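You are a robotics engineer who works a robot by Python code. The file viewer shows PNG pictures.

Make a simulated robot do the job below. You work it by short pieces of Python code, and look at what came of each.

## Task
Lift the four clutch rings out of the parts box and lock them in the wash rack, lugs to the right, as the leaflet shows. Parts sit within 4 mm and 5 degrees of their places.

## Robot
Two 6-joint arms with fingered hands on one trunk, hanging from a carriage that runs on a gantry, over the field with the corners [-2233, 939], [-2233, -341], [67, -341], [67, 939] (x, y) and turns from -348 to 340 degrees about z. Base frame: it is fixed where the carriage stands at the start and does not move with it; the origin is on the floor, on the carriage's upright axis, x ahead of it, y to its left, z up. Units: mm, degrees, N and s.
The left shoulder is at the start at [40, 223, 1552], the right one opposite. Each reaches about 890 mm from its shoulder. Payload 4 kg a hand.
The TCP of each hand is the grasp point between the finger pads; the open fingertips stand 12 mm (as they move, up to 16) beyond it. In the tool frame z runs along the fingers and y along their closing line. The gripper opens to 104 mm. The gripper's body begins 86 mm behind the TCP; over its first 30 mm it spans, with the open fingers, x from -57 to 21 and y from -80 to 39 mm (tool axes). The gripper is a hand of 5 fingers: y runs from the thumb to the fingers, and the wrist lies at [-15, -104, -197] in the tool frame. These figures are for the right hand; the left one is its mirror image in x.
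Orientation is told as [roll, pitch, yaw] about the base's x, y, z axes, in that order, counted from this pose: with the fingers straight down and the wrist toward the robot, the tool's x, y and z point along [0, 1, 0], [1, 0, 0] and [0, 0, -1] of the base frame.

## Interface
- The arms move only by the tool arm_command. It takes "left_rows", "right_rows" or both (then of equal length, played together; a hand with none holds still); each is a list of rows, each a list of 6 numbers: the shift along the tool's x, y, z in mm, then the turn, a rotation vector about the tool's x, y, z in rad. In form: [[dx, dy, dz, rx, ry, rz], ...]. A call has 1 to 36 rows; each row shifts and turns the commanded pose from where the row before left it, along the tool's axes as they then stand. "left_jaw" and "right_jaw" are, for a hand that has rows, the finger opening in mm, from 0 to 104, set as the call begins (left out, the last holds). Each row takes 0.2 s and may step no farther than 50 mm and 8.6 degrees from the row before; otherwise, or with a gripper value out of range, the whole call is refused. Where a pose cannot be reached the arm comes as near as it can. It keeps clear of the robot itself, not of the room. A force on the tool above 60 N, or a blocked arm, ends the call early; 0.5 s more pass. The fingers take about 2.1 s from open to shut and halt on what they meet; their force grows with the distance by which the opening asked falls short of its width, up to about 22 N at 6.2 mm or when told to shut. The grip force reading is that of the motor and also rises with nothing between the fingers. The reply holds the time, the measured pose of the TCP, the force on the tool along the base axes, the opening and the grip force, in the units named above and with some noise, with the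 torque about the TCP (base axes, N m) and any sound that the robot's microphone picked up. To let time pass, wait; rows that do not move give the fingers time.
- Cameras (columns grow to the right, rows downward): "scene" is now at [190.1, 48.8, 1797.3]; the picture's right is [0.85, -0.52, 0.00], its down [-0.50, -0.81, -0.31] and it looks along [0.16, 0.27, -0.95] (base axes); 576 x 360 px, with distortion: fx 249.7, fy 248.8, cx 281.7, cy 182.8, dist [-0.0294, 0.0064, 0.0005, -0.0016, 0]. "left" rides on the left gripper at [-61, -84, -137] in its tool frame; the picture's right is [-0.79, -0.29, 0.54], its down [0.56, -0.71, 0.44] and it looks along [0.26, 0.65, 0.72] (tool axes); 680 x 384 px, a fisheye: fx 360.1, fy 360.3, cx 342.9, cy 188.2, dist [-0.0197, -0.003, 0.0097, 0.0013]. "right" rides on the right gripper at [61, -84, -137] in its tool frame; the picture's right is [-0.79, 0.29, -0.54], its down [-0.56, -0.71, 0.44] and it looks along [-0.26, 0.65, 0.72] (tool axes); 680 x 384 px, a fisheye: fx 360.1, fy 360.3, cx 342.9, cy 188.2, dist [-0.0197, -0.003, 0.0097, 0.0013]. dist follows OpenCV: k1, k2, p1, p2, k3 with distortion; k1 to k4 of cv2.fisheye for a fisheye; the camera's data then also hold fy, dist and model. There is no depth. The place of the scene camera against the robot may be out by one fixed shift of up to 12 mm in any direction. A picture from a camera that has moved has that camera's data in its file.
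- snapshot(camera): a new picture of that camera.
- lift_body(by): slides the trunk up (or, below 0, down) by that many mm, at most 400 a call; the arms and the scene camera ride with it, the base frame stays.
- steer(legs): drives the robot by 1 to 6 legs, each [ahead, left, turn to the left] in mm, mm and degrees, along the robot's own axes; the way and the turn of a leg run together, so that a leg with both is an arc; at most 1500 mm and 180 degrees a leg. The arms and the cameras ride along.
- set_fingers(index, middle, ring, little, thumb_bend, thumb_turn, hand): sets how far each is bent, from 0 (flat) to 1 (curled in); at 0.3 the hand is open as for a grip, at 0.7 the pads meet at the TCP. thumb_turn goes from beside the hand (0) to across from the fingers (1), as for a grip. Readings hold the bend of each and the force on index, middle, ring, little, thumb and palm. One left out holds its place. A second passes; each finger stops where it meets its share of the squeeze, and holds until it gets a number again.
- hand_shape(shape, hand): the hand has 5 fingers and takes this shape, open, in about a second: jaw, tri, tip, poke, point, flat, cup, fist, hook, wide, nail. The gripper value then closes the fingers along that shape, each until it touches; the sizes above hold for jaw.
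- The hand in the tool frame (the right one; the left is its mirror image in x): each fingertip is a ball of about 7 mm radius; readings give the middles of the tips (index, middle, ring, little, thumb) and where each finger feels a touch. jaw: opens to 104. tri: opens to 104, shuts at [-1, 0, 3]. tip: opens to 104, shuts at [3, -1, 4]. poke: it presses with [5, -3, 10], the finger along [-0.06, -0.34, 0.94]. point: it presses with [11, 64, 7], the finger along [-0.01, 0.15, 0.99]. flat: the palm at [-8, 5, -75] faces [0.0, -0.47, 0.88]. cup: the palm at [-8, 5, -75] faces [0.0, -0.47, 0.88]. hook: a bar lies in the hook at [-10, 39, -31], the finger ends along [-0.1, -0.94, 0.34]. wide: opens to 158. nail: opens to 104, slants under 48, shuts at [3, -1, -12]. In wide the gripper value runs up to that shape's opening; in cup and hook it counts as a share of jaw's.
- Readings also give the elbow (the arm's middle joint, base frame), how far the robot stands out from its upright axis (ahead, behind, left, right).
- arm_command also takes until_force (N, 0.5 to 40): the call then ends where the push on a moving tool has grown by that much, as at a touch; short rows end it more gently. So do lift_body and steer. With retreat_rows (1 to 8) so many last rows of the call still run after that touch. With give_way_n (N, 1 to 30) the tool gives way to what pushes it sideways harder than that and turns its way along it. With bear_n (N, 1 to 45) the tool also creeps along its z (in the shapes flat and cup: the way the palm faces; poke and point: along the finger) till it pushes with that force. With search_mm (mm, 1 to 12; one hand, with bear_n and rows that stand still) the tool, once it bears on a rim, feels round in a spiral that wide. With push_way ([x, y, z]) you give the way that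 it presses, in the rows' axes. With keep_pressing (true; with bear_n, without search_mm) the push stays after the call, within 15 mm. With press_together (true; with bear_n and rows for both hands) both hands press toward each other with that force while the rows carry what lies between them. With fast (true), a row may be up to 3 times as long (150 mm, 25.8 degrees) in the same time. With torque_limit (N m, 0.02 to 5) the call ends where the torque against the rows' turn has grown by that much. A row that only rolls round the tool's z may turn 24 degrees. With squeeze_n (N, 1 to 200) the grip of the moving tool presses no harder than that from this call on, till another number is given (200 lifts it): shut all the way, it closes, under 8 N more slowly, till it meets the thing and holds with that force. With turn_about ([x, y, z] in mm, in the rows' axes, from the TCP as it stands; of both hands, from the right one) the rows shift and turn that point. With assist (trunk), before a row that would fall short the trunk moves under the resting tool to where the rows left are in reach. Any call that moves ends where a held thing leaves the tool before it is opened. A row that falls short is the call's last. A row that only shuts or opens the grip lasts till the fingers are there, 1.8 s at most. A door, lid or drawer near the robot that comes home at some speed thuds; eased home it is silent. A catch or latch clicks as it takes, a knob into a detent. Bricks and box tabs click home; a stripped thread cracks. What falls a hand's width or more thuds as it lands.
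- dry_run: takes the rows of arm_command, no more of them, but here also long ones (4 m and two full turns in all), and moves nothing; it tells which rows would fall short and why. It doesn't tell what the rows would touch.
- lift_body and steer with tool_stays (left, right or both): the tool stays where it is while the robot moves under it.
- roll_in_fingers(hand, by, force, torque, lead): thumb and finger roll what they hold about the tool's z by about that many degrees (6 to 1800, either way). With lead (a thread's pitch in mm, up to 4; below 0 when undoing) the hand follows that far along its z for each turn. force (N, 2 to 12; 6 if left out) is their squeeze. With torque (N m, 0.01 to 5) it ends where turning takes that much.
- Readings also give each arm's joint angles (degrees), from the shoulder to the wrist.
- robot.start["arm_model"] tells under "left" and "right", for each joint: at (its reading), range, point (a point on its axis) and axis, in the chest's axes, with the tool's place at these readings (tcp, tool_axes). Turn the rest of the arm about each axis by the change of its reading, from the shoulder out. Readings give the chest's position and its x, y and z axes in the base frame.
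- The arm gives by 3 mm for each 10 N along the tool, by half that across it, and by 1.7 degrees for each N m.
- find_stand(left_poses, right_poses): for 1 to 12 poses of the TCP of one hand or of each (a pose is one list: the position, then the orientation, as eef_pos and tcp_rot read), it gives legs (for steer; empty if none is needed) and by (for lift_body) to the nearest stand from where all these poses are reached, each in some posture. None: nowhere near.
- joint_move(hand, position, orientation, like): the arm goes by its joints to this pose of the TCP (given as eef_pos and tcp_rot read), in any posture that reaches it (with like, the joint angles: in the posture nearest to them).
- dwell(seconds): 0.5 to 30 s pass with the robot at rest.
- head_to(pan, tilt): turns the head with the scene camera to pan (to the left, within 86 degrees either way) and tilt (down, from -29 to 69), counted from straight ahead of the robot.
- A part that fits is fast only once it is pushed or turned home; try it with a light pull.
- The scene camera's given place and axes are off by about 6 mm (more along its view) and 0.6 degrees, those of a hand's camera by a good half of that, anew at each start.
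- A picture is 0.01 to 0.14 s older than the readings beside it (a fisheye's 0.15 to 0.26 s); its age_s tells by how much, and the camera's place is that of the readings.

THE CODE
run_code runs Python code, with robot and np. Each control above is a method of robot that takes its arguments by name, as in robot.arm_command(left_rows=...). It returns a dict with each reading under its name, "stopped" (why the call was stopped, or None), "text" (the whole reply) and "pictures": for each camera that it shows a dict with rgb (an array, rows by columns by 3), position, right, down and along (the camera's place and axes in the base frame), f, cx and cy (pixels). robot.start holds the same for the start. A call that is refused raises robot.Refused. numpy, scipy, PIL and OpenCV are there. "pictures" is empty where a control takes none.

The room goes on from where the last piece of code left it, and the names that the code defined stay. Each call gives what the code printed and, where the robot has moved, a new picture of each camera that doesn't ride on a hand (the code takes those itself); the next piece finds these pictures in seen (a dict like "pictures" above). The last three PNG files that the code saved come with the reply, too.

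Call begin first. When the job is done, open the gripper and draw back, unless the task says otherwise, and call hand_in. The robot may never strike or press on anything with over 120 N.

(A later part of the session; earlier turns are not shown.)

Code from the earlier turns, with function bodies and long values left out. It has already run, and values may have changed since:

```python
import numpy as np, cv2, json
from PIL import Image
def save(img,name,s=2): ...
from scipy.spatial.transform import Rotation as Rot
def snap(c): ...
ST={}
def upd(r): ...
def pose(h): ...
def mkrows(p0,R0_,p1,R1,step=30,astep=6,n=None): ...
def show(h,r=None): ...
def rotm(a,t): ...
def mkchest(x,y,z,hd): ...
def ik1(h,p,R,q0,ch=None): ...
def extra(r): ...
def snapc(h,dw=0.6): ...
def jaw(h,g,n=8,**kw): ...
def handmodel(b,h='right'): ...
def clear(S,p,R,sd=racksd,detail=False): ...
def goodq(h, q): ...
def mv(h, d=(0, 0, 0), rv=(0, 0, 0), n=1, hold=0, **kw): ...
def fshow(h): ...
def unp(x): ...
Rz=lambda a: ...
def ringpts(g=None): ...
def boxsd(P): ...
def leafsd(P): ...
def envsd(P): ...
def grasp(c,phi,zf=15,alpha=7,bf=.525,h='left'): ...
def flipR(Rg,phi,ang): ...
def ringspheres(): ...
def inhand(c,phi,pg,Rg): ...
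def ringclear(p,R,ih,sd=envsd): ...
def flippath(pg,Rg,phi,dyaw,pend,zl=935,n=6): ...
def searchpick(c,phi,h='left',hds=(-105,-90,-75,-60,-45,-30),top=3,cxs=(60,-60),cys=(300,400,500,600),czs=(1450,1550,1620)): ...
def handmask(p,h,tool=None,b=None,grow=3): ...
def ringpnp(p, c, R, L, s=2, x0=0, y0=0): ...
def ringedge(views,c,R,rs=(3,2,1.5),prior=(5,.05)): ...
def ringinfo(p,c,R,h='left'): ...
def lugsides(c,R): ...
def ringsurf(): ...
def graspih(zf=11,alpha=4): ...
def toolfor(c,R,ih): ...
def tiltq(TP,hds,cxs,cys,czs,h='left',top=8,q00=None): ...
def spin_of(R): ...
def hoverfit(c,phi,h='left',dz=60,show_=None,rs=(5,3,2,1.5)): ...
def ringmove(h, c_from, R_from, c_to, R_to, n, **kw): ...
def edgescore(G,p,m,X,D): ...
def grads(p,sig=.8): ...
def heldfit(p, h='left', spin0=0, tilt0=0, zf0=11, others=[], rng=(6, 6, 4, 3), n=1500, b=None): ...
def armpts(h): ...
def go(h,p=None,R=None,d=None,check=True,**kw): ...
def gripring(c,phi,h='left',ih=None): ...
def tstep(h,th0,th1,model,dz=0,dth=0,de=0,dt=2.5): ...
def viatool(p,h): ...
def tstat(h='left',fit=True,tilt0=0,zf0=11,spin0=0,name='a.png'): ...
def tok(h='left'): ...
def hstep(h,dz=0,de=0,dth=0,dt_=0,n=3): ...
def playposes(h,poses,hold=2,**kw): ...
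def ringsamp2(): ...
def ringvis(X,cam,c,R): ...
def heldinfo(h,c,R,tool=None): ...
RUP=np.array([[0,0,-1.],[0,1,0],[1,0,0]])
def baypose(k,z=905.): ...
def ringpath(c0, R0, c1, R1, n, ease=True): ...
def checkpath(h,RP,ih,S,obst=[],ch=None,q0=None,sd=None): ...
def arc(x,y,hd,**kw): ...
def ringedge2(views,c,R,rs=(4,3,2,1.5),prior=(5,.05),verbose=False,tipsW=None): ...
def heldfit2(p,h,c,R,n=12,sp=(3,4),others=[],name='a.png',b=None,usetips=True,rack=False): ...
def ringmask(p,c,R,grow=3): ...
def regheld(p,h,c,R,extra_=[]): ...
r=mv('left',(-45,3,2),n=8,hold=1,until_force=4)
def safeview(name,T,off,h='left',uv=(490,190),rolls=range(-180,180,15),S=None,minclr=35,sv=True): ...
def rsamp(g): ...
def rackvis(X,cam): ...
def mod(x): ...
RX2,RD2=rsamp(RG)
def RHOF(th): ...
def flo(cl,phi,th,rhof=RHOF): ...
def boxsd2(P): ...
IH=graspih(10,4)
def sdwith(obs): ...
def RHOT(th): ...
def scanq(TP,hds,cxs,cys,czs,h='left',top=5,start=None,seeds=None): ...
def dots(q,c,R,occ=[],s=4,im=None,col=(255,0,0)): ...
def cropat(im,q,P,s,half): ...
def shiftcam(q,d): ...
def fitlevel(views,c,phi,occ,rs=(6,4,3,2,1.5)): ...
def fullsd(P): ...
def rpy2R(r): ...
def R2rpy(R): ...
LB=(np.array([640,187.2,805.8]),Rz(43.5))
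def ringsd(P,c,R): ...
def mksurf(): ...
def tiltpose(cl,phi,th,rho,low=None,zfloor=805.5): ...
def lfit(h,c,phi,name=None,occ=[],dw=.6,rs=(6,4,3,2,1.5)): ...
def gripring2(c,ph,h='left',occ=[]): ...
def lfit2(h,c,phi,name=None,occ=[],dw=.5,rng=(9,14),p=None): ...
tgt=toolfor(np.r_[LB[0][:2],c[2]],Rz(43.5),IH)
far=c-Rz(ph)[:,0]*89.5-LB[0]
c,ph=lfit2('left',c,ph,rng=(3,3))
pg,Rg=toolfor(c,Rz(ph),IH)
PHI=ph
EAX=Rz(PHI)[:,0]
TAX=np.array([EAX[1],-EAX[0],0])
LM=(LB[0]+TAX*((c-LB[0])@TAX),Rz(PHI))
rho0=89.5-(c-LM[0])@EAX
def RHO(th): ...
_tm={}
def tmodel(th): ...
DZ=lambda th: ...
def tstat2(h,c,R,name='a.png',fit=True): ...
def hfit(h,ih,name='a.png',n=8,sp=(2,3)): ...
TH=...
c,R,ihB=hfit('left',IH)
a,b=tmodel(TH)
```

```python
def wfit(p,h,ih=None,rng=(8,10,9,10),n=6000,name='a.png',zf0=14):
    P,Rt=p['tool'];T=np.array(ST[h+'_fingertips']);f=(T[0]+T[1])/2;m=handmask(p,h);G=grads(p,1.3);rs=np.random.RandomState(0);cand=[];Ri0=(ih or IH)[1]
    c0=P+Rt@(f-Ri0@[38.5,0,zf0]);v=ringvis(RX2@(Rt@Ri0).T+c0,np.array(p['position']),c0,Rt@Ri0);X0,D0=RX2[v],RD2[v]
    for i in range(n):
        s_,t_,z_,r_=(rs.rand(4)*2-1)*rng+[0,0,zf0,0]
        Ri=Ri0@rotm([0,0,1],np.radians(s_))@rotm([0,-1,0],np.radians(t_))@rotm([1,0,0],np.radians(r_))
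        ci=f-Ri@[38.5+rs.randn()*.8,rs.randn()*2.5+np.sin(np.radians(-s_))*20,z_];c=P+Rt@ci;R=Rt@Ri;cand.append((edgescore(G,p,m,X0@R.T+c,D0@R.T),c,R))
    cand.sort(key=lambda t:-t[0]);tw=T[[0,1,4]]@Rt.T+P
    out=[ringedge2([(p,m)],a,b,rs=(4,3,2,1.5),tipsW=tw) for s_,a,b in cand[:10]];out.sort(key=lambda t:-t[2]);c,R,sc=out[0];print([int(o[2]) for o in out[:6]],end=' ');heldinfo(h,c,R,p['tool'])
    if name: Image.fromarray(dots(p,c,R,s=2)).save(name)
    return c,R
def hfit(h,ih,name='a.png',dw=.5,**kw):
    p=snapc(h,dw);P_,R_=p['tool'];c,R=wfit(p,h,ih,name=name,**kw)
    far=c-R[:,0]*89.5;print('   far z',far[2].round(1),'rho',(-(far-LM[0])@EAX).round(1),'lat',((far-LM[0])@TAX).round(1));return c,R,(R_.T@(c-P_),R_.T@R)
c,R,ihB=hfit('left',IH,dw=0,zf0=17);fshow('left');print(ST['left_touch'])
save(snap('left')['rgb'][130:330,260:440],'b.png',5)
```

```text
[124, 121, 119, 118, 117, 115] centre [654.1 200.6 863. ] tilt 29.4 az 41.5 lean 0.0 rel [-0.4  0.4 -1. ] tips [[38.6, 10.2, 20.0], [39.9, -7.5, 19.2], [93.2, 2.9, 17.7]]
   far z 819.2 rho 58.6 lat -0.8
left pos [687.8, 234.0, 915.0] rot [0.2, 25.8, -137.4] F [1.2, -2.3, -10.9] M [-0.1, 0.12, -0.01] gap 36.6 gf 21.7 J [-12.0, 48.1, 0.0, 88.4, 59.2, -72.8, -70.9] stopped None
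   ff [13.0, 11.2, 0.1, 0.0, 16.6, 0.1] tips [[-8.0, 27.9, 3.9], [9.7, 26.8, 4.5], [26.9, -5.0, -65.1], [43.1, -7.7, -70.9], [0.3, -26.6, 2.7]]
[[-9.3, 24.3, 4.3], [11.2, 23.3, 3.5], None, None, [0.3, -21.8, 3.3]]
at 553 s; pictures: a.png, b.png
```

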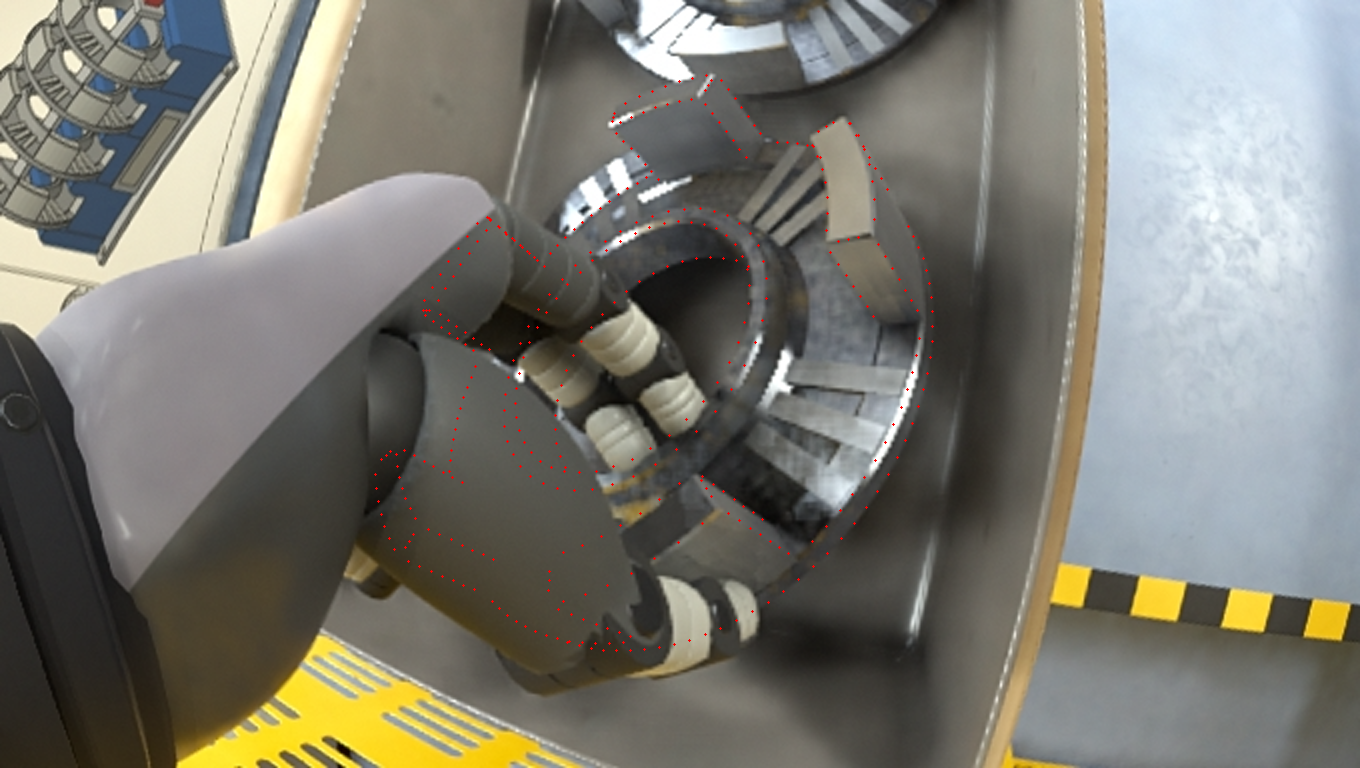

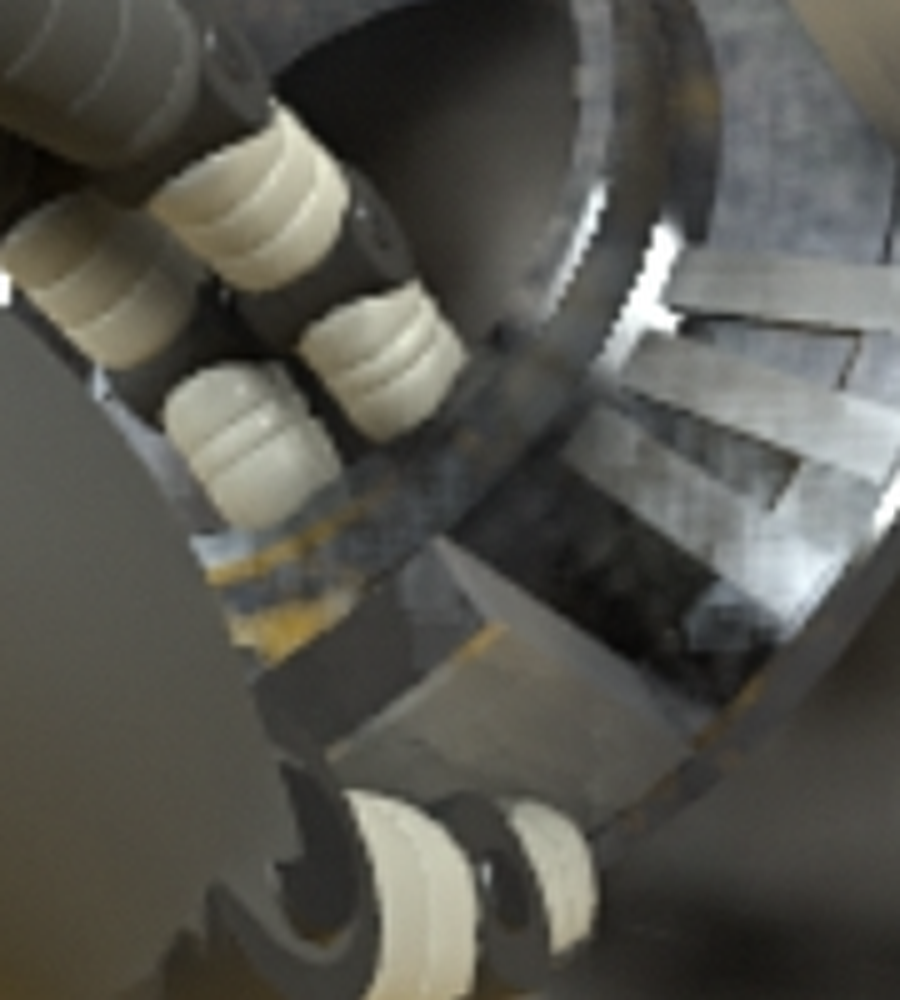

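```python
def tstep2(h,pose0,pose1,ih,n=2,dz=0,dth=0,de=0):
    p0,R0_=toolfor(*pose0,ih);p1,R1=toolfor(*pose1,ih);p1=p1+[0,0,dz]+EAX*de;R1=rotm(TAX,np.radians(dth))@R1
    r=upd(robot.arm_command(**{h+'_rows':mkrows(p0,R0_,p1,R1,n=n)+[[0.]*6]*2}));x=extra(r)
    if x: print(x)
    return r
md=lambda th,rho=60:tiltpose(LM[0],PHI,th,rho,LM)
for th in(29.5,26,22,18,14,10,6): a,b=md(th);print(th,(a-b[:,0]*89.5)[2].round(1),toolfor(a,b,ihB)[0].round(1))
TH=29.5
for th in(26,23,20,17,14,12):
    tstep2('left',md(TH),md(th),ihB,dz=-.7,dth=.3);TH=th;print(th,end='');tstat2('left',c,R)
    if ST['left_contact_force'][2]>-3 or not tok(): break
c,R,ihB=hfit('left',ihB,zf0=17)
```

```text
29.5 819.5 [685.6 233.9 915.6]
26 820.2 [689.7 237.7 908.6]
22 822.2 [694.1 241.7 901.2]
18 827.3 [697.9 245.1 896.6]
14 832.2 [701.2 248.2 891.4]
10 836.8 [704.  250.7 885.7]
6 841.5 [706.2 252.8 879.8]
26  Fz -11.2 Fe -2.6 Ft 0.9 Mt -0.09 Me 0.02 Mz -0.01 ff [13.2, 11.1, 16.8] J [-12.0, 49.0, 0.0, 86.0, 64.0, -71.0, -75.0] None
23  Fz -8.6 Fe -3.4 Ft -0.6 Mt -0.13 Me -0.03 Mz -0.02 ff [13.2, 12.0, 17.6] J [-11.0, 49.0, 0.0, 82.0, 68.0, -70.0, -79.0] None
20  Fz -6.5 Fe -5.0 Ft 1.1 Mt -0.0 Me 0.01 Mz -0.01 ff [14.0, 12.6, 17.8] J [-11.0, 50.0, 0.0, 79.0, 73.0, -69.0, -82.0] None
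17  Fz -5.0 Fe -6.4 Ft -0.4 Mt -0.1 Me 0.04 Mz 0.03 ff [13.8, 12.5, 17.7] J [-9.0, 51.0, 0.0, 76.0, 77.0, -69.0, -86.0] None
14  Fz -5.0 Fe -5.4 Ft 0.1 Mt -0.13 Me -0.01 Mz 0.03 ff [13.6, 12.3, 17.8] J [-8.0, 51.0, 0.0, 72.0, 81.0, -69.0, -91.0] None
12  Fz -2.5 Fe -4.6 Ft -0.2 Mt -0.25 Me 0.01 Mz 0.01 ff [13.2, 12.5, 18.9] J [-7.0, 50.0, 0.0, 69.0, 83.0, -70.0, -94.0] None
[131, 126, 126, 125, 125, 125] centre [660.  204.6 852.5] tilt 11.5 az 42.0 lean 0.8 rel [-0.2  2.4 -1.2] tips [[37.8, 11.7, 17.7], [39.7, -6.0, 18.5], [94.1, 5.3, 17.4]]
   far z 834.6 rho 61.2 lat -0.3
at 559 s; pictures: scene, a.png
```

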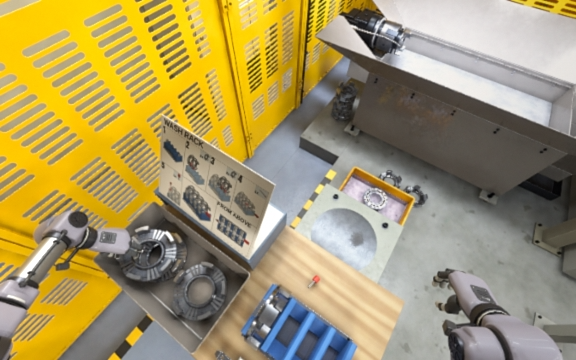

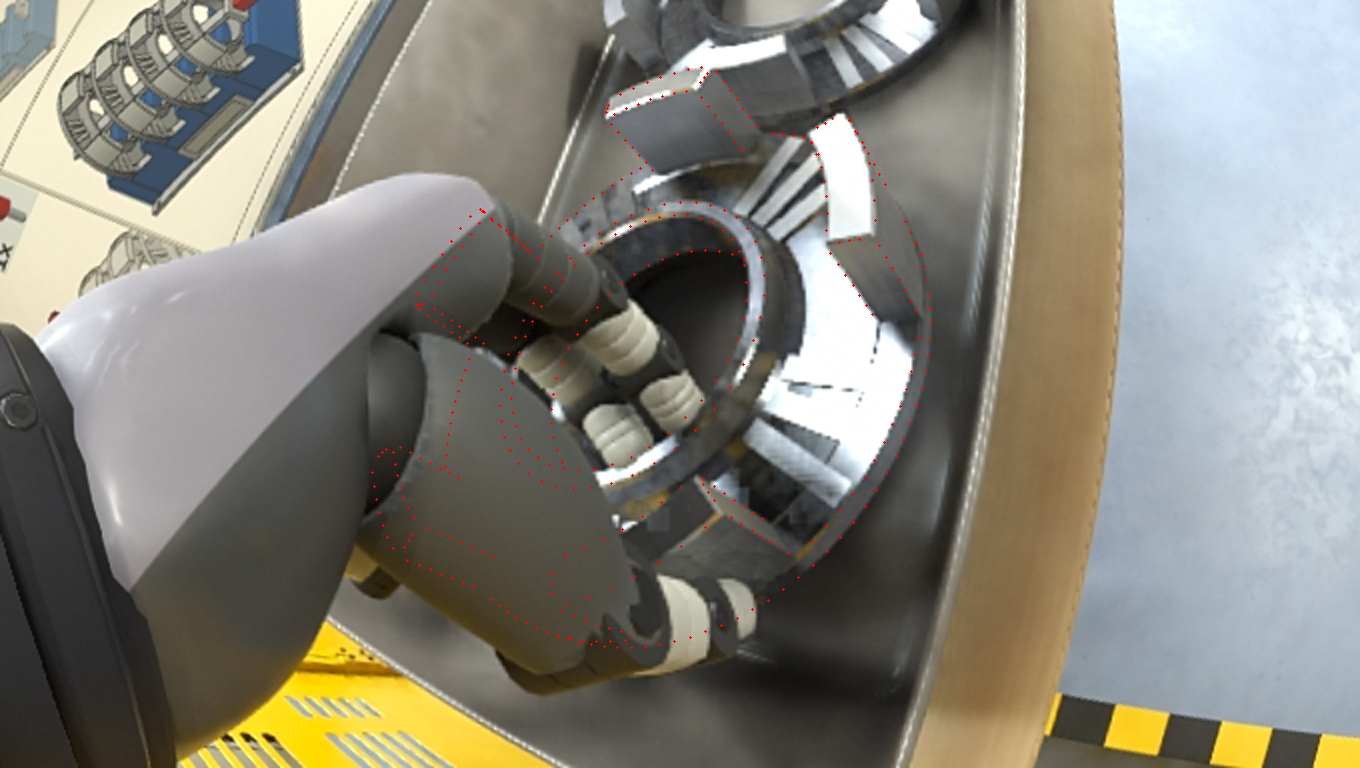

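```python
cur=(c,R)
for th,rho in((8,65),(4,69),(1,71)):
    nx=md(th,rho);prev=cur if th==8 else pv
    a=(nx[0],nx[1]) if th!=8 else (nx[0]+(cur[0]-md(11.5,61.2)[0])*0,nx[1])
    if th==8: prev=md(11.5,61.2)
    tstep2('left',prev,nx,ihB,n=3,dz=-.3);pv=nx;print(th,end='');tstat2('left',c,R)
    if not tok(): break
c,R,ihB=hfit('left',ihB,zf0=17)
```

```text
8  Fz -2.6 Fe -0.3 Ft 1.5 Mt -0.12 Me -0.01 Mz 0.04 ff [11.7, 10.5, 20.7] J [-4.0, 50.0, 0.0, 63.0, 87.0, -72.0, -99.0] None
4  Fz -1.9 Fe 1.9 Ft 0.7 Mt -0.13 Me 0.02 Mz 0.08 ff [10.4, 9.1, 22.2] J [-0.0, 49.0, 0.0, 56.0, 90.0, -74.0, -105.0] None
1  Fz -2.2 Fe 5.0 Ft 1.8 Mt -0.11 Me 0.02 Mz 0.08 ff [9.9, 8.8, 22.8] J [4.0, 48.0, 0.0, 49.0, 91.0, -77.0, -111.0] None
[121, 115, 114, 108, 108, 99] centre [657.7 205.4 847.2] tilt 0.5 az 87.1 lean 45.6 rel [-0.4  3.5 -1.2] tips [[38.9, 8.2, 19.3], [40.3, -8.8, 18.6], [93.9, 2.1, 20.2]]
   far z 846.6 rho 64.1 lat -2.0
at 563 s; pictures: scene, a.png
```

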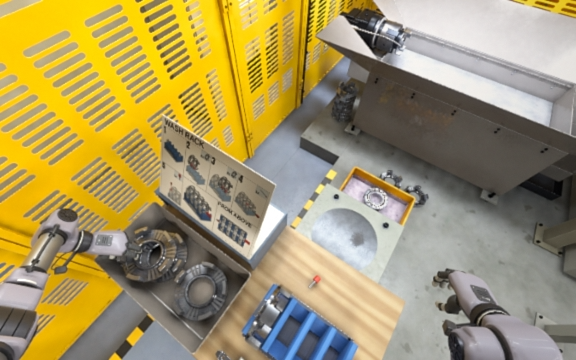

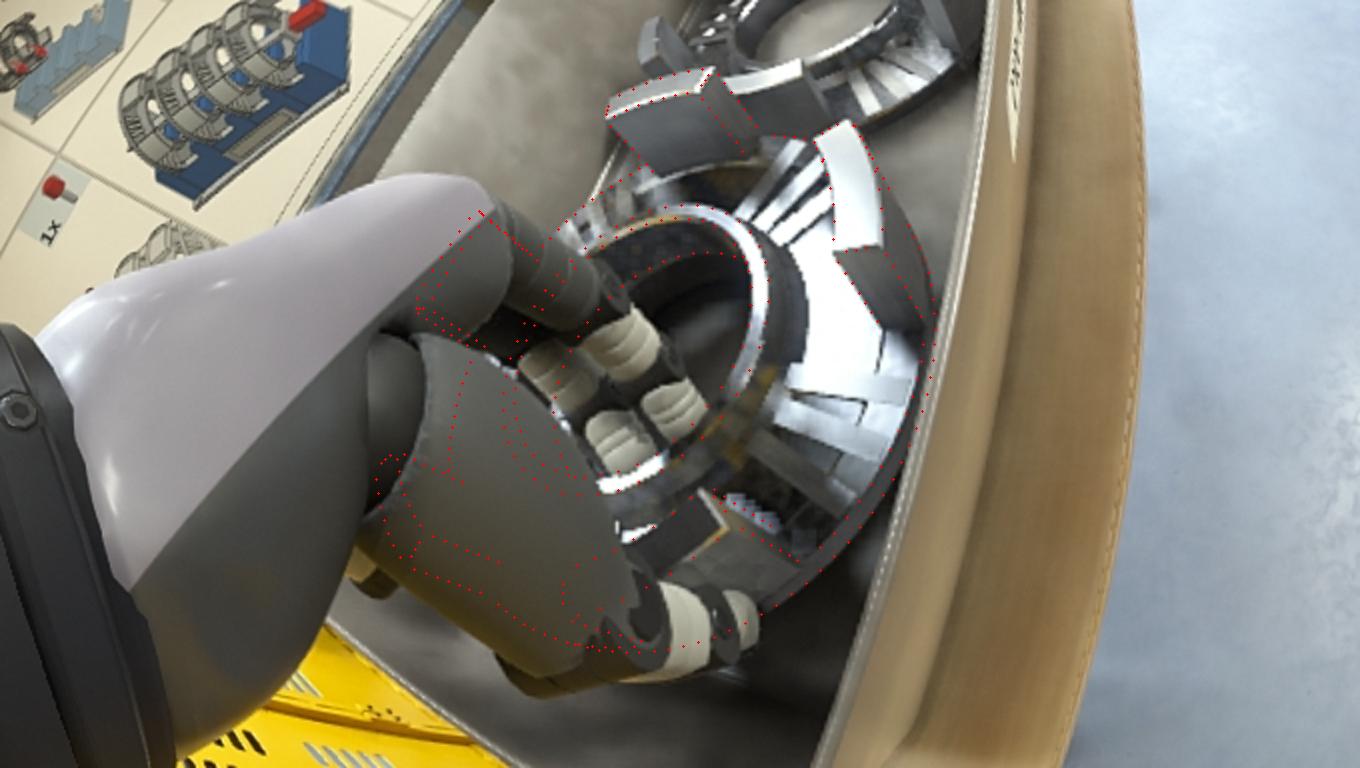

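```python
hstep('left',dz=-.7,de=-9,dth=-.5,n=4);tstat2('left',c,R)
jaw('left',54,n=5);fshow('left');print(ST['left_bend'])
c,ph=lfit2('left',np.r_[(c-EAX*8)[:2],847.8],PHI,'a.png',rng=(6,4))
S_=handmodel(ST['left_bend'][:5],'left')
for zf in(10,6,2,-2,-6):
  for al in(4,10):
    ih=graspih(zf,al);pg,Rg=toolfor(c,Rz(ph),ih)
    print(zf,al,'box',round(clear(S_,pg,Rg,boxsd),1),'lower',round(clear(S_,pg,Rg,lambda P:ringsd(P,*LB)),1),'open',clear(S_,pg,Rg,lambda P:ringsd(P,c,Rz(ph)),True),'shut ring f',clear(handmodel([.53,.53,1,1,.53],'left'),pg,Rg,lambda P:ringsd(P,c,Rz(ph)),True)['ring'])
```

```text
Fz 0.2 Fe 4.8 Ft 0.2 Mt -0.04 Me 0.04 Mz 0.02 ff [9.5, 9.1, 22.8] J [3.0, 47.0, 0.0, 50.0, 91.0, -77.0, -109.0] None
left pos [700.0, 243.7, 873.4] rot [-0.6, -0.3, -137.3] F [0.3, -0.3, -0.5] M [-0.02, 0.01, 0.03] gap 54.5 gf 0.1 J [2.3, 47.9, 0.0, 51.7, 91.6, -76.5, -108.6] stopped None
   ff [0.0, 0.0, 0.0, 0.0, 0.1, 0.0] tips [[-8.4, 35.0, 3.4], [10.0, 32.8, 4.0], [26.3, -6.7, -55.8], [42.3, -9.9, -62.0], [-0.3, -35.5, 3.1]]
[0.49, 0.49, 0.95, 0.96, 0.49, 1.0]
ring [654.1 199.9 847.2] spin 41.0 axis [0. 0. 1.] [138, 135, 133, 130, 111]
10 4 box 12.1 lower 20.7 open {'index': 3.8, 'middle': 3.9, 'ring': 2.4, 'little': 18.9, 'thumb': 3.8, 'palm': 43.9, 'wrist': 76.6} shut ring f 7.5
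10 10 box 6.1 lower 20.8 open {'index': 3.8, 'middle': 3.8, 'ring': -1.3, 'little': 15.3, 'thumb': 3.2, 'palm': 39.2, 'wrist': 73.4} shut ring f 3.3
6 4 box 10.9 lower 19.7 open {'index': 3.8, 'middle': 3.9, 'ring': -0.3, 'little': 16.5, 'thumb': 3.8, 'palm': 40.2, 'wrist': 73.0} shut ring f 4.0
6 10 box 5.6 lower 19.7 open {'index': 3.8, 'middle': 3.8, 'ring': -2.7, 'little': 13.4, 'thumb': 3.9, 'palm': 35.3, 'wrist': 70.1} shut ring f -0.1
2 4 box 10.3 lower 17.1 open {'index': 3.8, 'middle': 3.9, 'ring': -1.5, 'little': 14.7, 'thumb': 3.9, 'palm': 36.5, 'wrist': 69.4} shut ring f 0.9
2 10 box 4.9 lower 17.6 open {'index': 3.8, 'middle': 3.8, 'ring': -3.6, 'little': 12.2, 'thumb': 5.8, 'palm': 31.5, 'wrist': 66.8} shut ring f -2.5
-2 4 box 9.7 lower 13.2 open {'index': 3.9, 'middle': 4.0, 'ring': -2.5, 'little': 13.5, 'thumb': 5.0, 'palm': 32.6, 'wrist': 65.8} shut ring f -1.2
-2 10 box 4.3 lower 13.6 open {'index': 3.8, 'middle': 3.9, 'ring': -4.5, 'little': 11.5, 'thumb': 7.7, 'palm': 27.7, 'wrist': 63.6} shut ring f -2.9
-6 4 box 9.1 lower 9.2 open {'index': 5.2, 'middle': 5.3, 'ring': -3.2, 'little': 12.7, 'thumb': 6.8, 'palm': 28.7, 'wrist': 62.2} shut ring f -1.6
-6 10 box 3.6 lower 9.6 open {'index': 4.9, 'middle': 5.1, 'ring': -4.5, 'little': 11.1, 'thumb': 9.8, 'palm': 23.9, 'wrist': 60.4} shut ring f -3.4
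at 567 s; pictures: scene, a.png
```

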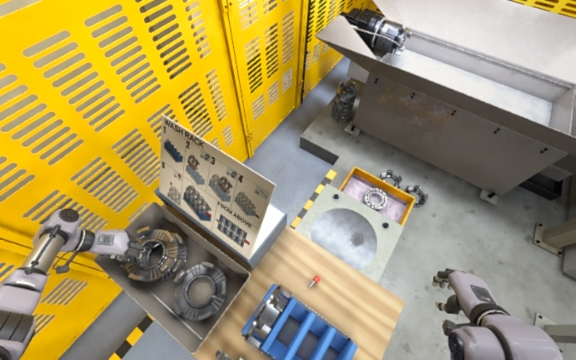

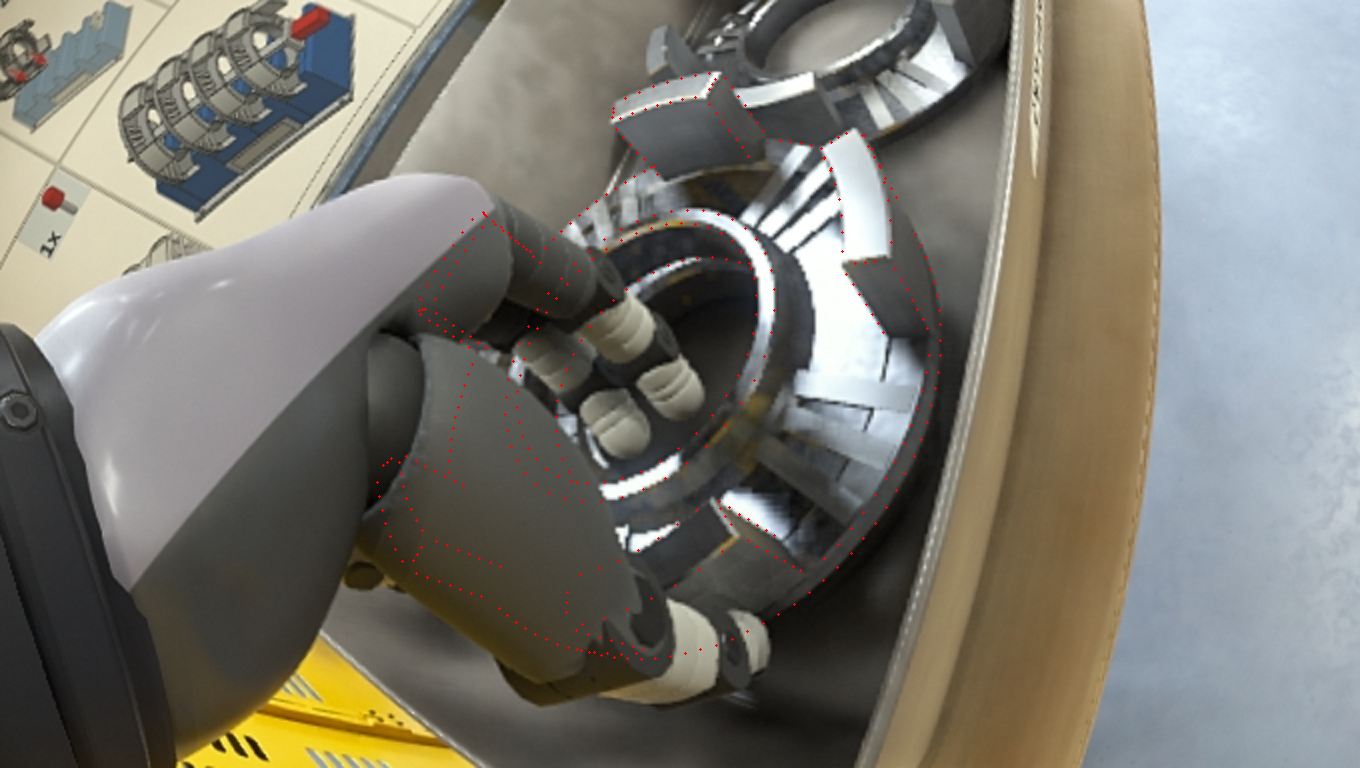

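```python
IHD=graspih(4,4);c=np.r_[c[:2],847.6]
pg,Rg=toolfor(c,Rz(ph),IHD);pg=pg+TAX*1.0
go('left',pg+[0,0,14],Rg,step=3,quiet=True);r=go('left',pg,Rg,step=2,until_force=4,quiet=True);print(r['stopped'],ST['left_finger forces'])
jaw('left',0,n=8);fshow('left')
PHI=ph;EAX=Rz(PHI)[:,0];TAX=np.array([EAX[1],-EAX[0],0]);LM=(LB[0]+TAX*((c-LB[0])@TAX),Rz(PHI));print(LM[0],LB[0])
c,R,ihB=hfit('left',IHD,zf0=5,rng=(4,4,5,4),n=3000)
```

```text
bad path 3.59209125754087 2.627829967928168 [  21.   43.    0.   22.   84.  -82. -128.] 82.31498533050457 43.30021852919847
Traceback (most recent call last):
  File "code138", line 3, in <module>
    go('left',pg+[0,0,14],Rg,step=3,quiet=True);r=go('left',pg,Rg,step=2,until_force=4,quiet=True);print(r['stopped'],ST['left_finger forces'])
                                                  ~~^^^^^^^^^^^^^^^^^^^^^^^^^^^^^^^^^^^^^^^^^^^^^^
  File "code83", line 12, in go
    print('bad path',w,j,qs[-1].round(),np.abs(qs[:,5]).min(),qs[:,1].min());raise Short()
                                                                             ^^^^^^^^^^^^^
Short
at 569 s; pictures: scene
```

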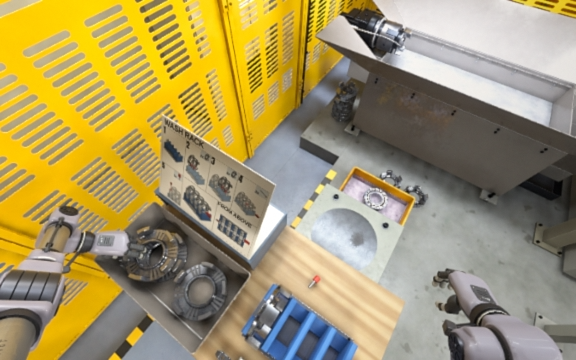

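```python
show('left')
r=upd(robot.lift_body(by=-20,tool_stays='left'));print(extra(r),r['stopped']);show('left')
r=go('left',pg,Rg,step=2,until_force=4,quiet=True);print(r['stopped'],ST['left_finger forces'])
jaw('left',0,n=8);fshow('left')
PHI=ph;EAX=Rz(PHI)[:,0];TAX=np.array([EAX[1],-EAX[0],0]);LM=(LB[0]+TAX*((c-LB[0])@TAX),Rz(PHI));print(LM[0],LB[0])
c,R,ihB=hfit('left',IHD,zf0=5,rng=(4,4,5,4),n=3000)
```

```text
left pos [701.9, 242.6, 860.8] rot [0.1, -4.4, -139.1] F [-0.4, 0.1, -0.4] M [-0.03, 0.0, -0.03] gap 54.2 gf 0.0 J [19.8, 44.0, 0.0, 24.5, 85.4, -83.2, -126.4] stopped None
[] None
left pos [702.1, 242.3, 860.9] rot [0.0, -4.4, -139.1] F [0.3, 1.0, -0.2] M [-0.02, 0.03, -0.04] gap 54.2 gf 0.1 J [7.7, 47.6, 0.0, 43.4, 93.2, -81.5, -115.8] stopped None
None [0.0, 0.1, 0.0, 0.1, 0.0, 0.1]
left pos [702.9, 243.7, 853.4] rot [0.2, -3.8, -139.1] F [-2.6, -0.6, -0.3] M [0.02, -0.07, -0.05] gap 37.3 gf 22.0 J [10.5, 46.4, 0.0, 39.0, 90.7, -81.8, -118.3] stopped None
   ff [11.2, 12.1, 0.0, 0.1, 20.7, 0.0] tips [[-7.5, 26.3, 4.3], [10.4, 26.8, 5.0], [27.6, -5.2, -64.4], [43.2, -8.1, -69.5], [0.8, -29.3, 2.3]]
[639.79 187.44 805.8 ] [640.  187.2 805.8]
[108, 108, 108, 107, 107, 107] centre [653.9 200.6 847.7] tilt 1.1 az 92.4 lean 51.4 rel [ 1.  -0.5  0.1] tips [[38.7, 8.0, 2.6], [38.2, -9.9, 2.2], [94.3, -0.4, 0.4]]
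   far z 846.7 rho 70.2 lat -0.7
at 574 s; pictures: scene, a.png
```

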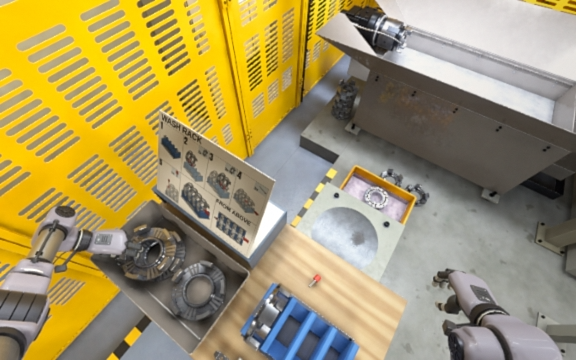

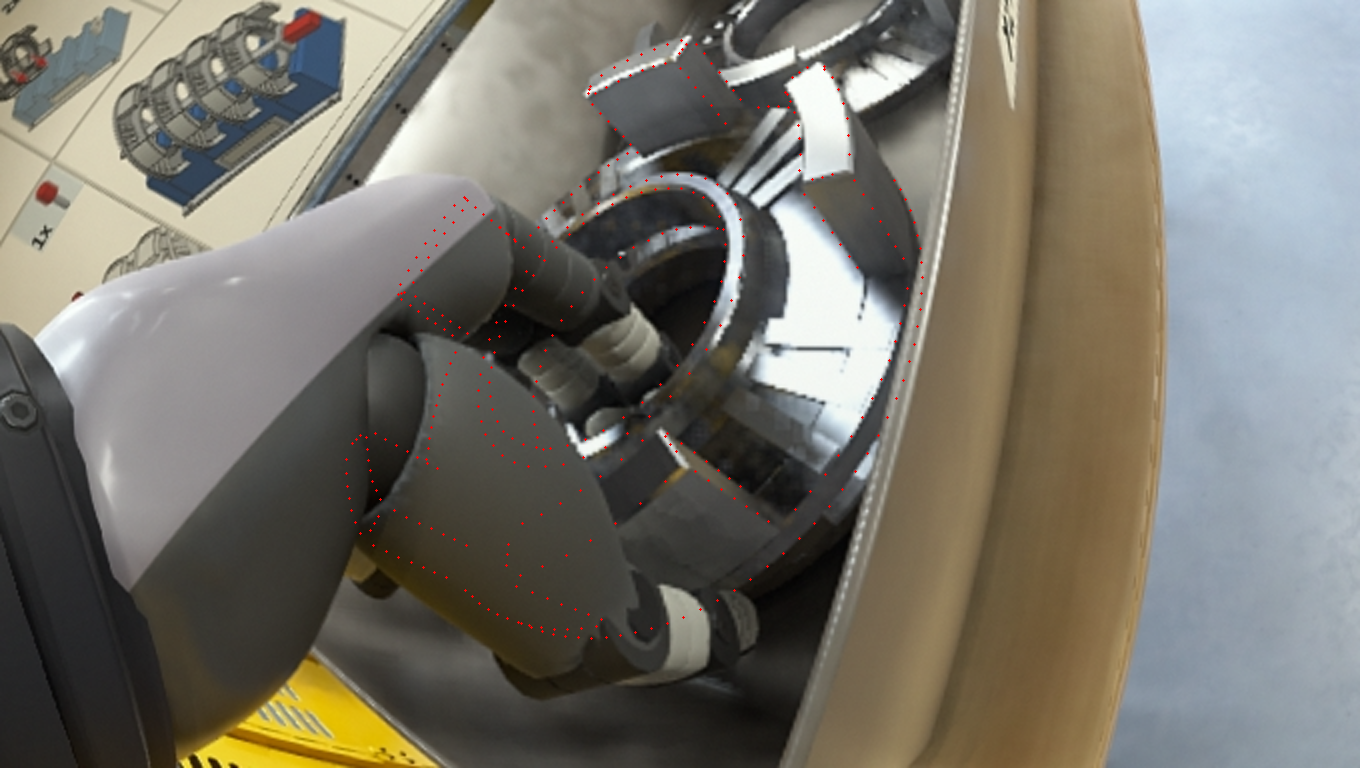

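```python
def RHO(th): return float(np.interp(th,[0,10,20,28,40,50,60,70,80],[70.2,68,64,61,56,52,49,46,44]))
_tm={}
DZ=lambda th:float(np.interp(th,[0,8,20,28,45,60,80],[0,1,1.5,2.5,4,5.5,7]))
def tiltrun(ths,ih,fitat=(),Fzt=None,h='left',name='a.png'):
    global TH,c,R,ihX
    for th in ths:
        M=np.array(ST[h+'_moment'])@TAX;F=np.array(ST[h+'_contact_force'])
        Mt0=0.0 if TH<50 else (TH-50)/30*.05
        dth=float(np.clip((M-Mt0)*7,-1.5,1.5));de=float(np.clip((F@EAX)*.2,-1.5,1.5)) if TH>28 else 0
        dz=DZ(th)-DZ(TH)+(float(np.clip((F[2]-Fzt(th))*.3,-2,2)) if Fzt and TH>=40 else 0)
        tstep2(h,tmodel(TH),tmodel(th),ih,n=max(2,int(np.ceil(abs(th-TH)/2))),dz=dz,dth=dth,de=de);TH=th;print(th,'(%.1f %.1f %.1f)'%(dth,de,dz),end='');tstat2(h,c,R)
        if not tok(h): print('not ok');return False
        if th in fitat:
            P_,R_=pose(h);z0=((np.array(ST[h+'_fingertips'])[:2].mean(0)-ihX[0])@ihX[1])[2]
            c,R,ihX=hfit(h,ihX,zf0=z0+1,rng=(5,6,6,8),n=3500,name=name)
            z1=((np.array(ST[h+'_fingertips'])[:2]-ihX[0])@ihX[1])[:,2]
            if z1.max()>15 or abs(Rot.from_matrix(IH[1].T@ihX[1]).as_rotvec(degrees=True)[0])>10: print('shallow or twisted');return False
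    return True
TH=0;ihX=ihB
tiltrun([4,8,12,16,20,24,28,32,36],ihB,fitat=(12,20,28,36))
```

```text
4 (0.0 0.0 0.5)  Fz -3.7 Fe -3.6 Ft -0.3 Mt 0.01 Me -0.05 Mz -0.01 ff [11.1, 12.0, 20.1] J [4.0, 48.0, 0.0, 51.0, 91.0, -78.0, -111.0] None
8 (0.1 0.0 0.5)  Fz -5.0 Fe -3.4 Ft 1.4 Mt 0.03 Me 0.04 Mz -0.12 ff [11.0, 12.6, 19.8] J [-2.0, 49.0, 0.0, 60.0, 88.0, -74.0, -103.0] None
12 (0.2 0.0 0.2)  Fz -4.6 Fe -3.3 Ft 1.1 Mt 0.07 Me -0.01 Mz -0.04 ff [11.8, 12.3, 19.6] J [-5.0, 50.0, 0.0, 67.0, 84.0, -72.0, -97.0] None
[102, 100, 98, 98, 97, 97] centre [654.5 199.1 847.7] tilt 11.9 az 49.7 lean 7.8 rel [1.8 0.6 1.2] tips [[39.3, 7.7, 5.7], [38.4, -10.2, 5.6], [94.1, -1.0, 3.5]]
   far z 829.4 rho 68.8 lat 1.9
16 (0.6 0.0 0.2)  Fz -4.6 Fe -2.6 Ft 0.3 Mt 0.06 Me -0.02 Mz -0.07 ff [12.0, 12.5, 19.6] J [-8.0, 50.0, 0.0, 74.0, 79.0, -70.0, -91.0] None
20 (0.4 0.0 0.2)  Fz -5.5 Fe -1.2 Ft 0.7 Mt -0.02 Me -0.01 Mz -0.11 ff [11.6, 12.3, 19.7] J [-9.0, 50.0, 0.0, 78.0, 73.0, -70.0, -85.0] None
[119, 116, 116, 114, 113, 113] centre [656.4 200.1 851.3] tilt 19.8 az 44.0 lean 2.0 rel [1.2 1.3 1.1] tips [[39.5, 7.8, 4.6], [38.6, -10.1, 4.3], [94.3, -0.7, 3.1]]
   far z 821.0 rho 63.4 lat 2.6
24 (-0.2 0.0 0.5)  Fz -10.1 Fe 1.0 Ft 2.8 Mt -0.1 Me 0.05 Mz -0.02 ff [11.3, 10.8, 19.3] J [-10.0, 49.0, 0.0, 82.0, 67.0, -71.0, -80.0] None
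28 (-0.7 0.0 0.5)  Fz -10.3 Fe 2.3 Ft 1.8 Mt 0.01 Me 0.04 Mz -0.05 ff [11.5, 11.5, 19.6] J [-11.0, 49.0, 0.0, 86.0, 62.0, -73.0, -75.0] None
[97, 96, 96, 95, 94, 93] centre [654.8 199.3 858.8] tilt 27.1 az 43.1 lean 0.7 rel [1.3 1.4 1.5] tips [[39.6, 7.3, 4.6], [38.5, -10.6, 4.3], [94.3, -1.8, 3.2]]
   far z 818.1 rho 60.5 lat 2.8
32 (0.1 0.0 0.4)  Fz -9.8 Fe 3.1 Ft 1.3 Mt -0.07 Me -0.02 Mz 0.02 ff [12.8, 12.4, 20.8] J [-11.0, 48.0, 0.0, 90.0, 56.0, -76.0, -71.0] None
36 (-0.5 0.6 0.4)  Fz -10.1 Fe 2.3 Ft 0.5 Mt 0.04 Me 0.02 Mz -0.02 ff [12.9, 13.6, 20.5] J [-11.0, 47.0, 0.0, 92.0, 51.0, -79.0, -68.0] None
[116, 116, 115, 115, 115, 114] centre [652.8 196.8 871.2] tilt 35.3 az 43.3 lean 0.8 rel [1.5 0.7 1.4] tips [[38.8, 9.1, 4.8], [38.1, -9.9, 4.2], [93.8, -0.9, 2.4]]
   far z 819.5 rho 57.1 lat 3.2
at 584 s; pictures: scene, a.png
```

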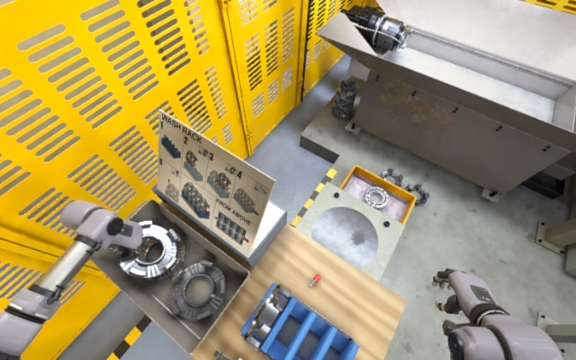

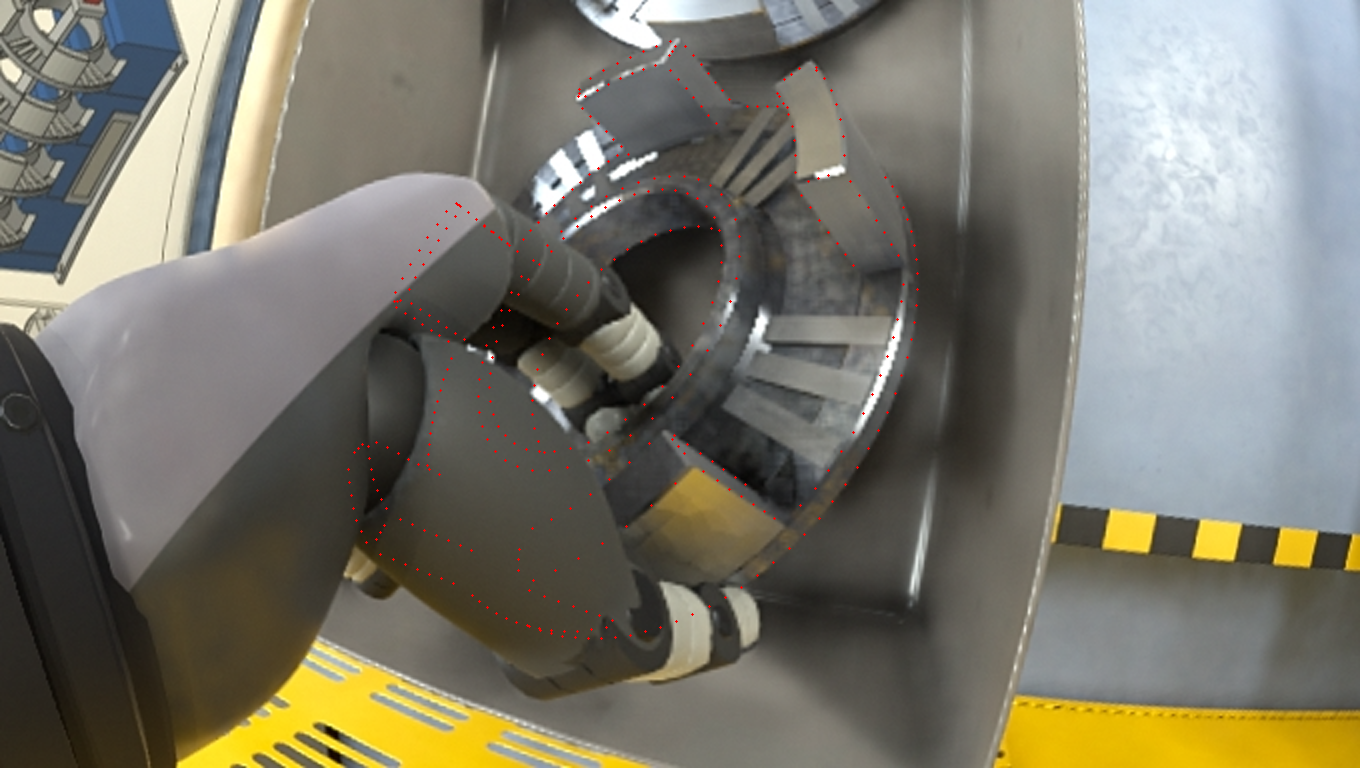

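```python
for dzc in(0,30,50,70):
    ch=mkchest(*ST['chest position'][:2],ST['chest position'][2]+dzc,ST['robot x, y, heading'][2]);q=np.array(ST['left_joint angles']);out=[]
    TPs=[toolfor(*tmodel(t),ihB) for t in(36,45,55,65,72,80)];TPs.append(toolfor(tmodel(80)[0]+[10,10,45],Rz(36)@RUP,ihB));TPs.append(toolfor(np.array([625,190,1025.]),Rz(15)@RUP,ihB))
    for tp in TPs: q,e=ik1('left',*tp,q,ch);out.append(round(goodq('left',q)) if e<1 else -e)
    print(dzc,out,q.round())
r=upd(robot.lift_body(by=40,tool_stays='left'));print(extra(r),r['stopped']);tstat2('left',c,R)
FZT=lambda th:float(np.interp(th,[40,60,70,80],[-11,-12.5,-14,-16]))
tiltrun([40,44,48,52,56,60],ihB,fitat=(48,60),Fzt=FZT)
```

```text
0 [38, 27, 16, 10, 9, 10, 10, 17] [  -7.    5.    0.  113.  -44.  -98. -104.]
30 [39, 30, 21, 15, 14, 15, 14, 21] [  -8.    5.    0.  109.  -44.  -94. -100.]
50 [40, 32, 24, 19, 18, 18, 17, 22] [ -9.   5.   0. 106. -44. -91. -98.]
70 [42, 35, 27, 23, 21, 21, 19, 22] [-10.   4.   0. 102. -44. -89. -95.]
[] None
  Fz -9.6 Fe 3.1 Ft 0.1 Mt 0.02 Me 0.02 Mz -0.02 ff [12.3, 12.9, 20.6] J [-7.0, 40.0, 0.0, 84.0, 46.0, -77.0, -73.0] None
40 (0.1 0.6 0.4)  Fz -11.4 Fe 1.4 Ft -0.4 Mt 0.08 Me 0.02 Mz -0.02 ff [13.1, 13.7, 19.3] J [-7.0, 38.0, 0.0, 87.0, 40.0, -81.0, -71.0] None
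44 (0.6 0.3 0.3)  Fz -11.5 Fe -0.1 Ft 0.3 Mt 0.05 Me 0.01 Mz -0.01 ff [13.8, 14.3, 18.1] J [-6.0, 36.0, 0.0, 89.0, 32.0, -85.0, -69.0] None
48 (0.3 -0.0 0.4)  Fz -11.5 Fe 0.3 Ft -0.4 Mt -0.08 Me 0.04 Mz 0.0 ff [13.8, 14.1, 18.0] J [-4.0, 32.0, 0.0, 90.0, 25.0, -89.0, -69.0] None
[121, 120, 119, 119, 118, 118] centre [647.  191.3 889.3] tilt 48.1 az 42.4 lean -0.4 rel [1.3 1.1 2.1] tips [[39.6, 7.5, 4.6], [38.2, -10.7, 4.5], [94.8, -2.1, 3.3]]
   far z 822.6 rho 51.7 lat 4.0
52 (-0.4 -0.1 0.6)  Fz -12.0 Fe 1.3 Ft -0.6 Mt 0.07 Me 0.03 Mz 0.01 ff [13.8, 15.1, 18.6] J [-3.0, 29.0, 0.0, 91.0, 19.0, -92.0, -68.0] None
56 (0.5 0.3 0.5)  Fz -11.5 Fe -0.4 Ft 0.0 Mt 0.07 Me 0.07 Mz -0.04 ff [13.6, 15.5, 18.3] J [-1.0, 26.0, 0.0, 90.0, 10.0, -95.0, -70.0] None
60 (0.4 -0.1 0.7)  Fz -12.8 Fe 1.1 Ft 0.8 Mt 0.24 Me 0.03 Mz -0.01 ff [14.7, 15.9, 18.4] J [0.0, 22.0, 0.0, 90.0, 2.0, -98.0, -71.0] None
[110, 108, 106, 106, 106, 105] centre [643.2 188.1 904.5] tilt 61.9 az 43.0 lean -0.6 rel [ 2.1 -0.1  2.5] tips [[39.4, 7.7, 8.8], [37.8, -10.6, 9.0], [94.0, -2.8, 5.0]]
   far z 825.6 rho 39.1 lat 4.1
at 592 s; pictures: scene, a.png
```

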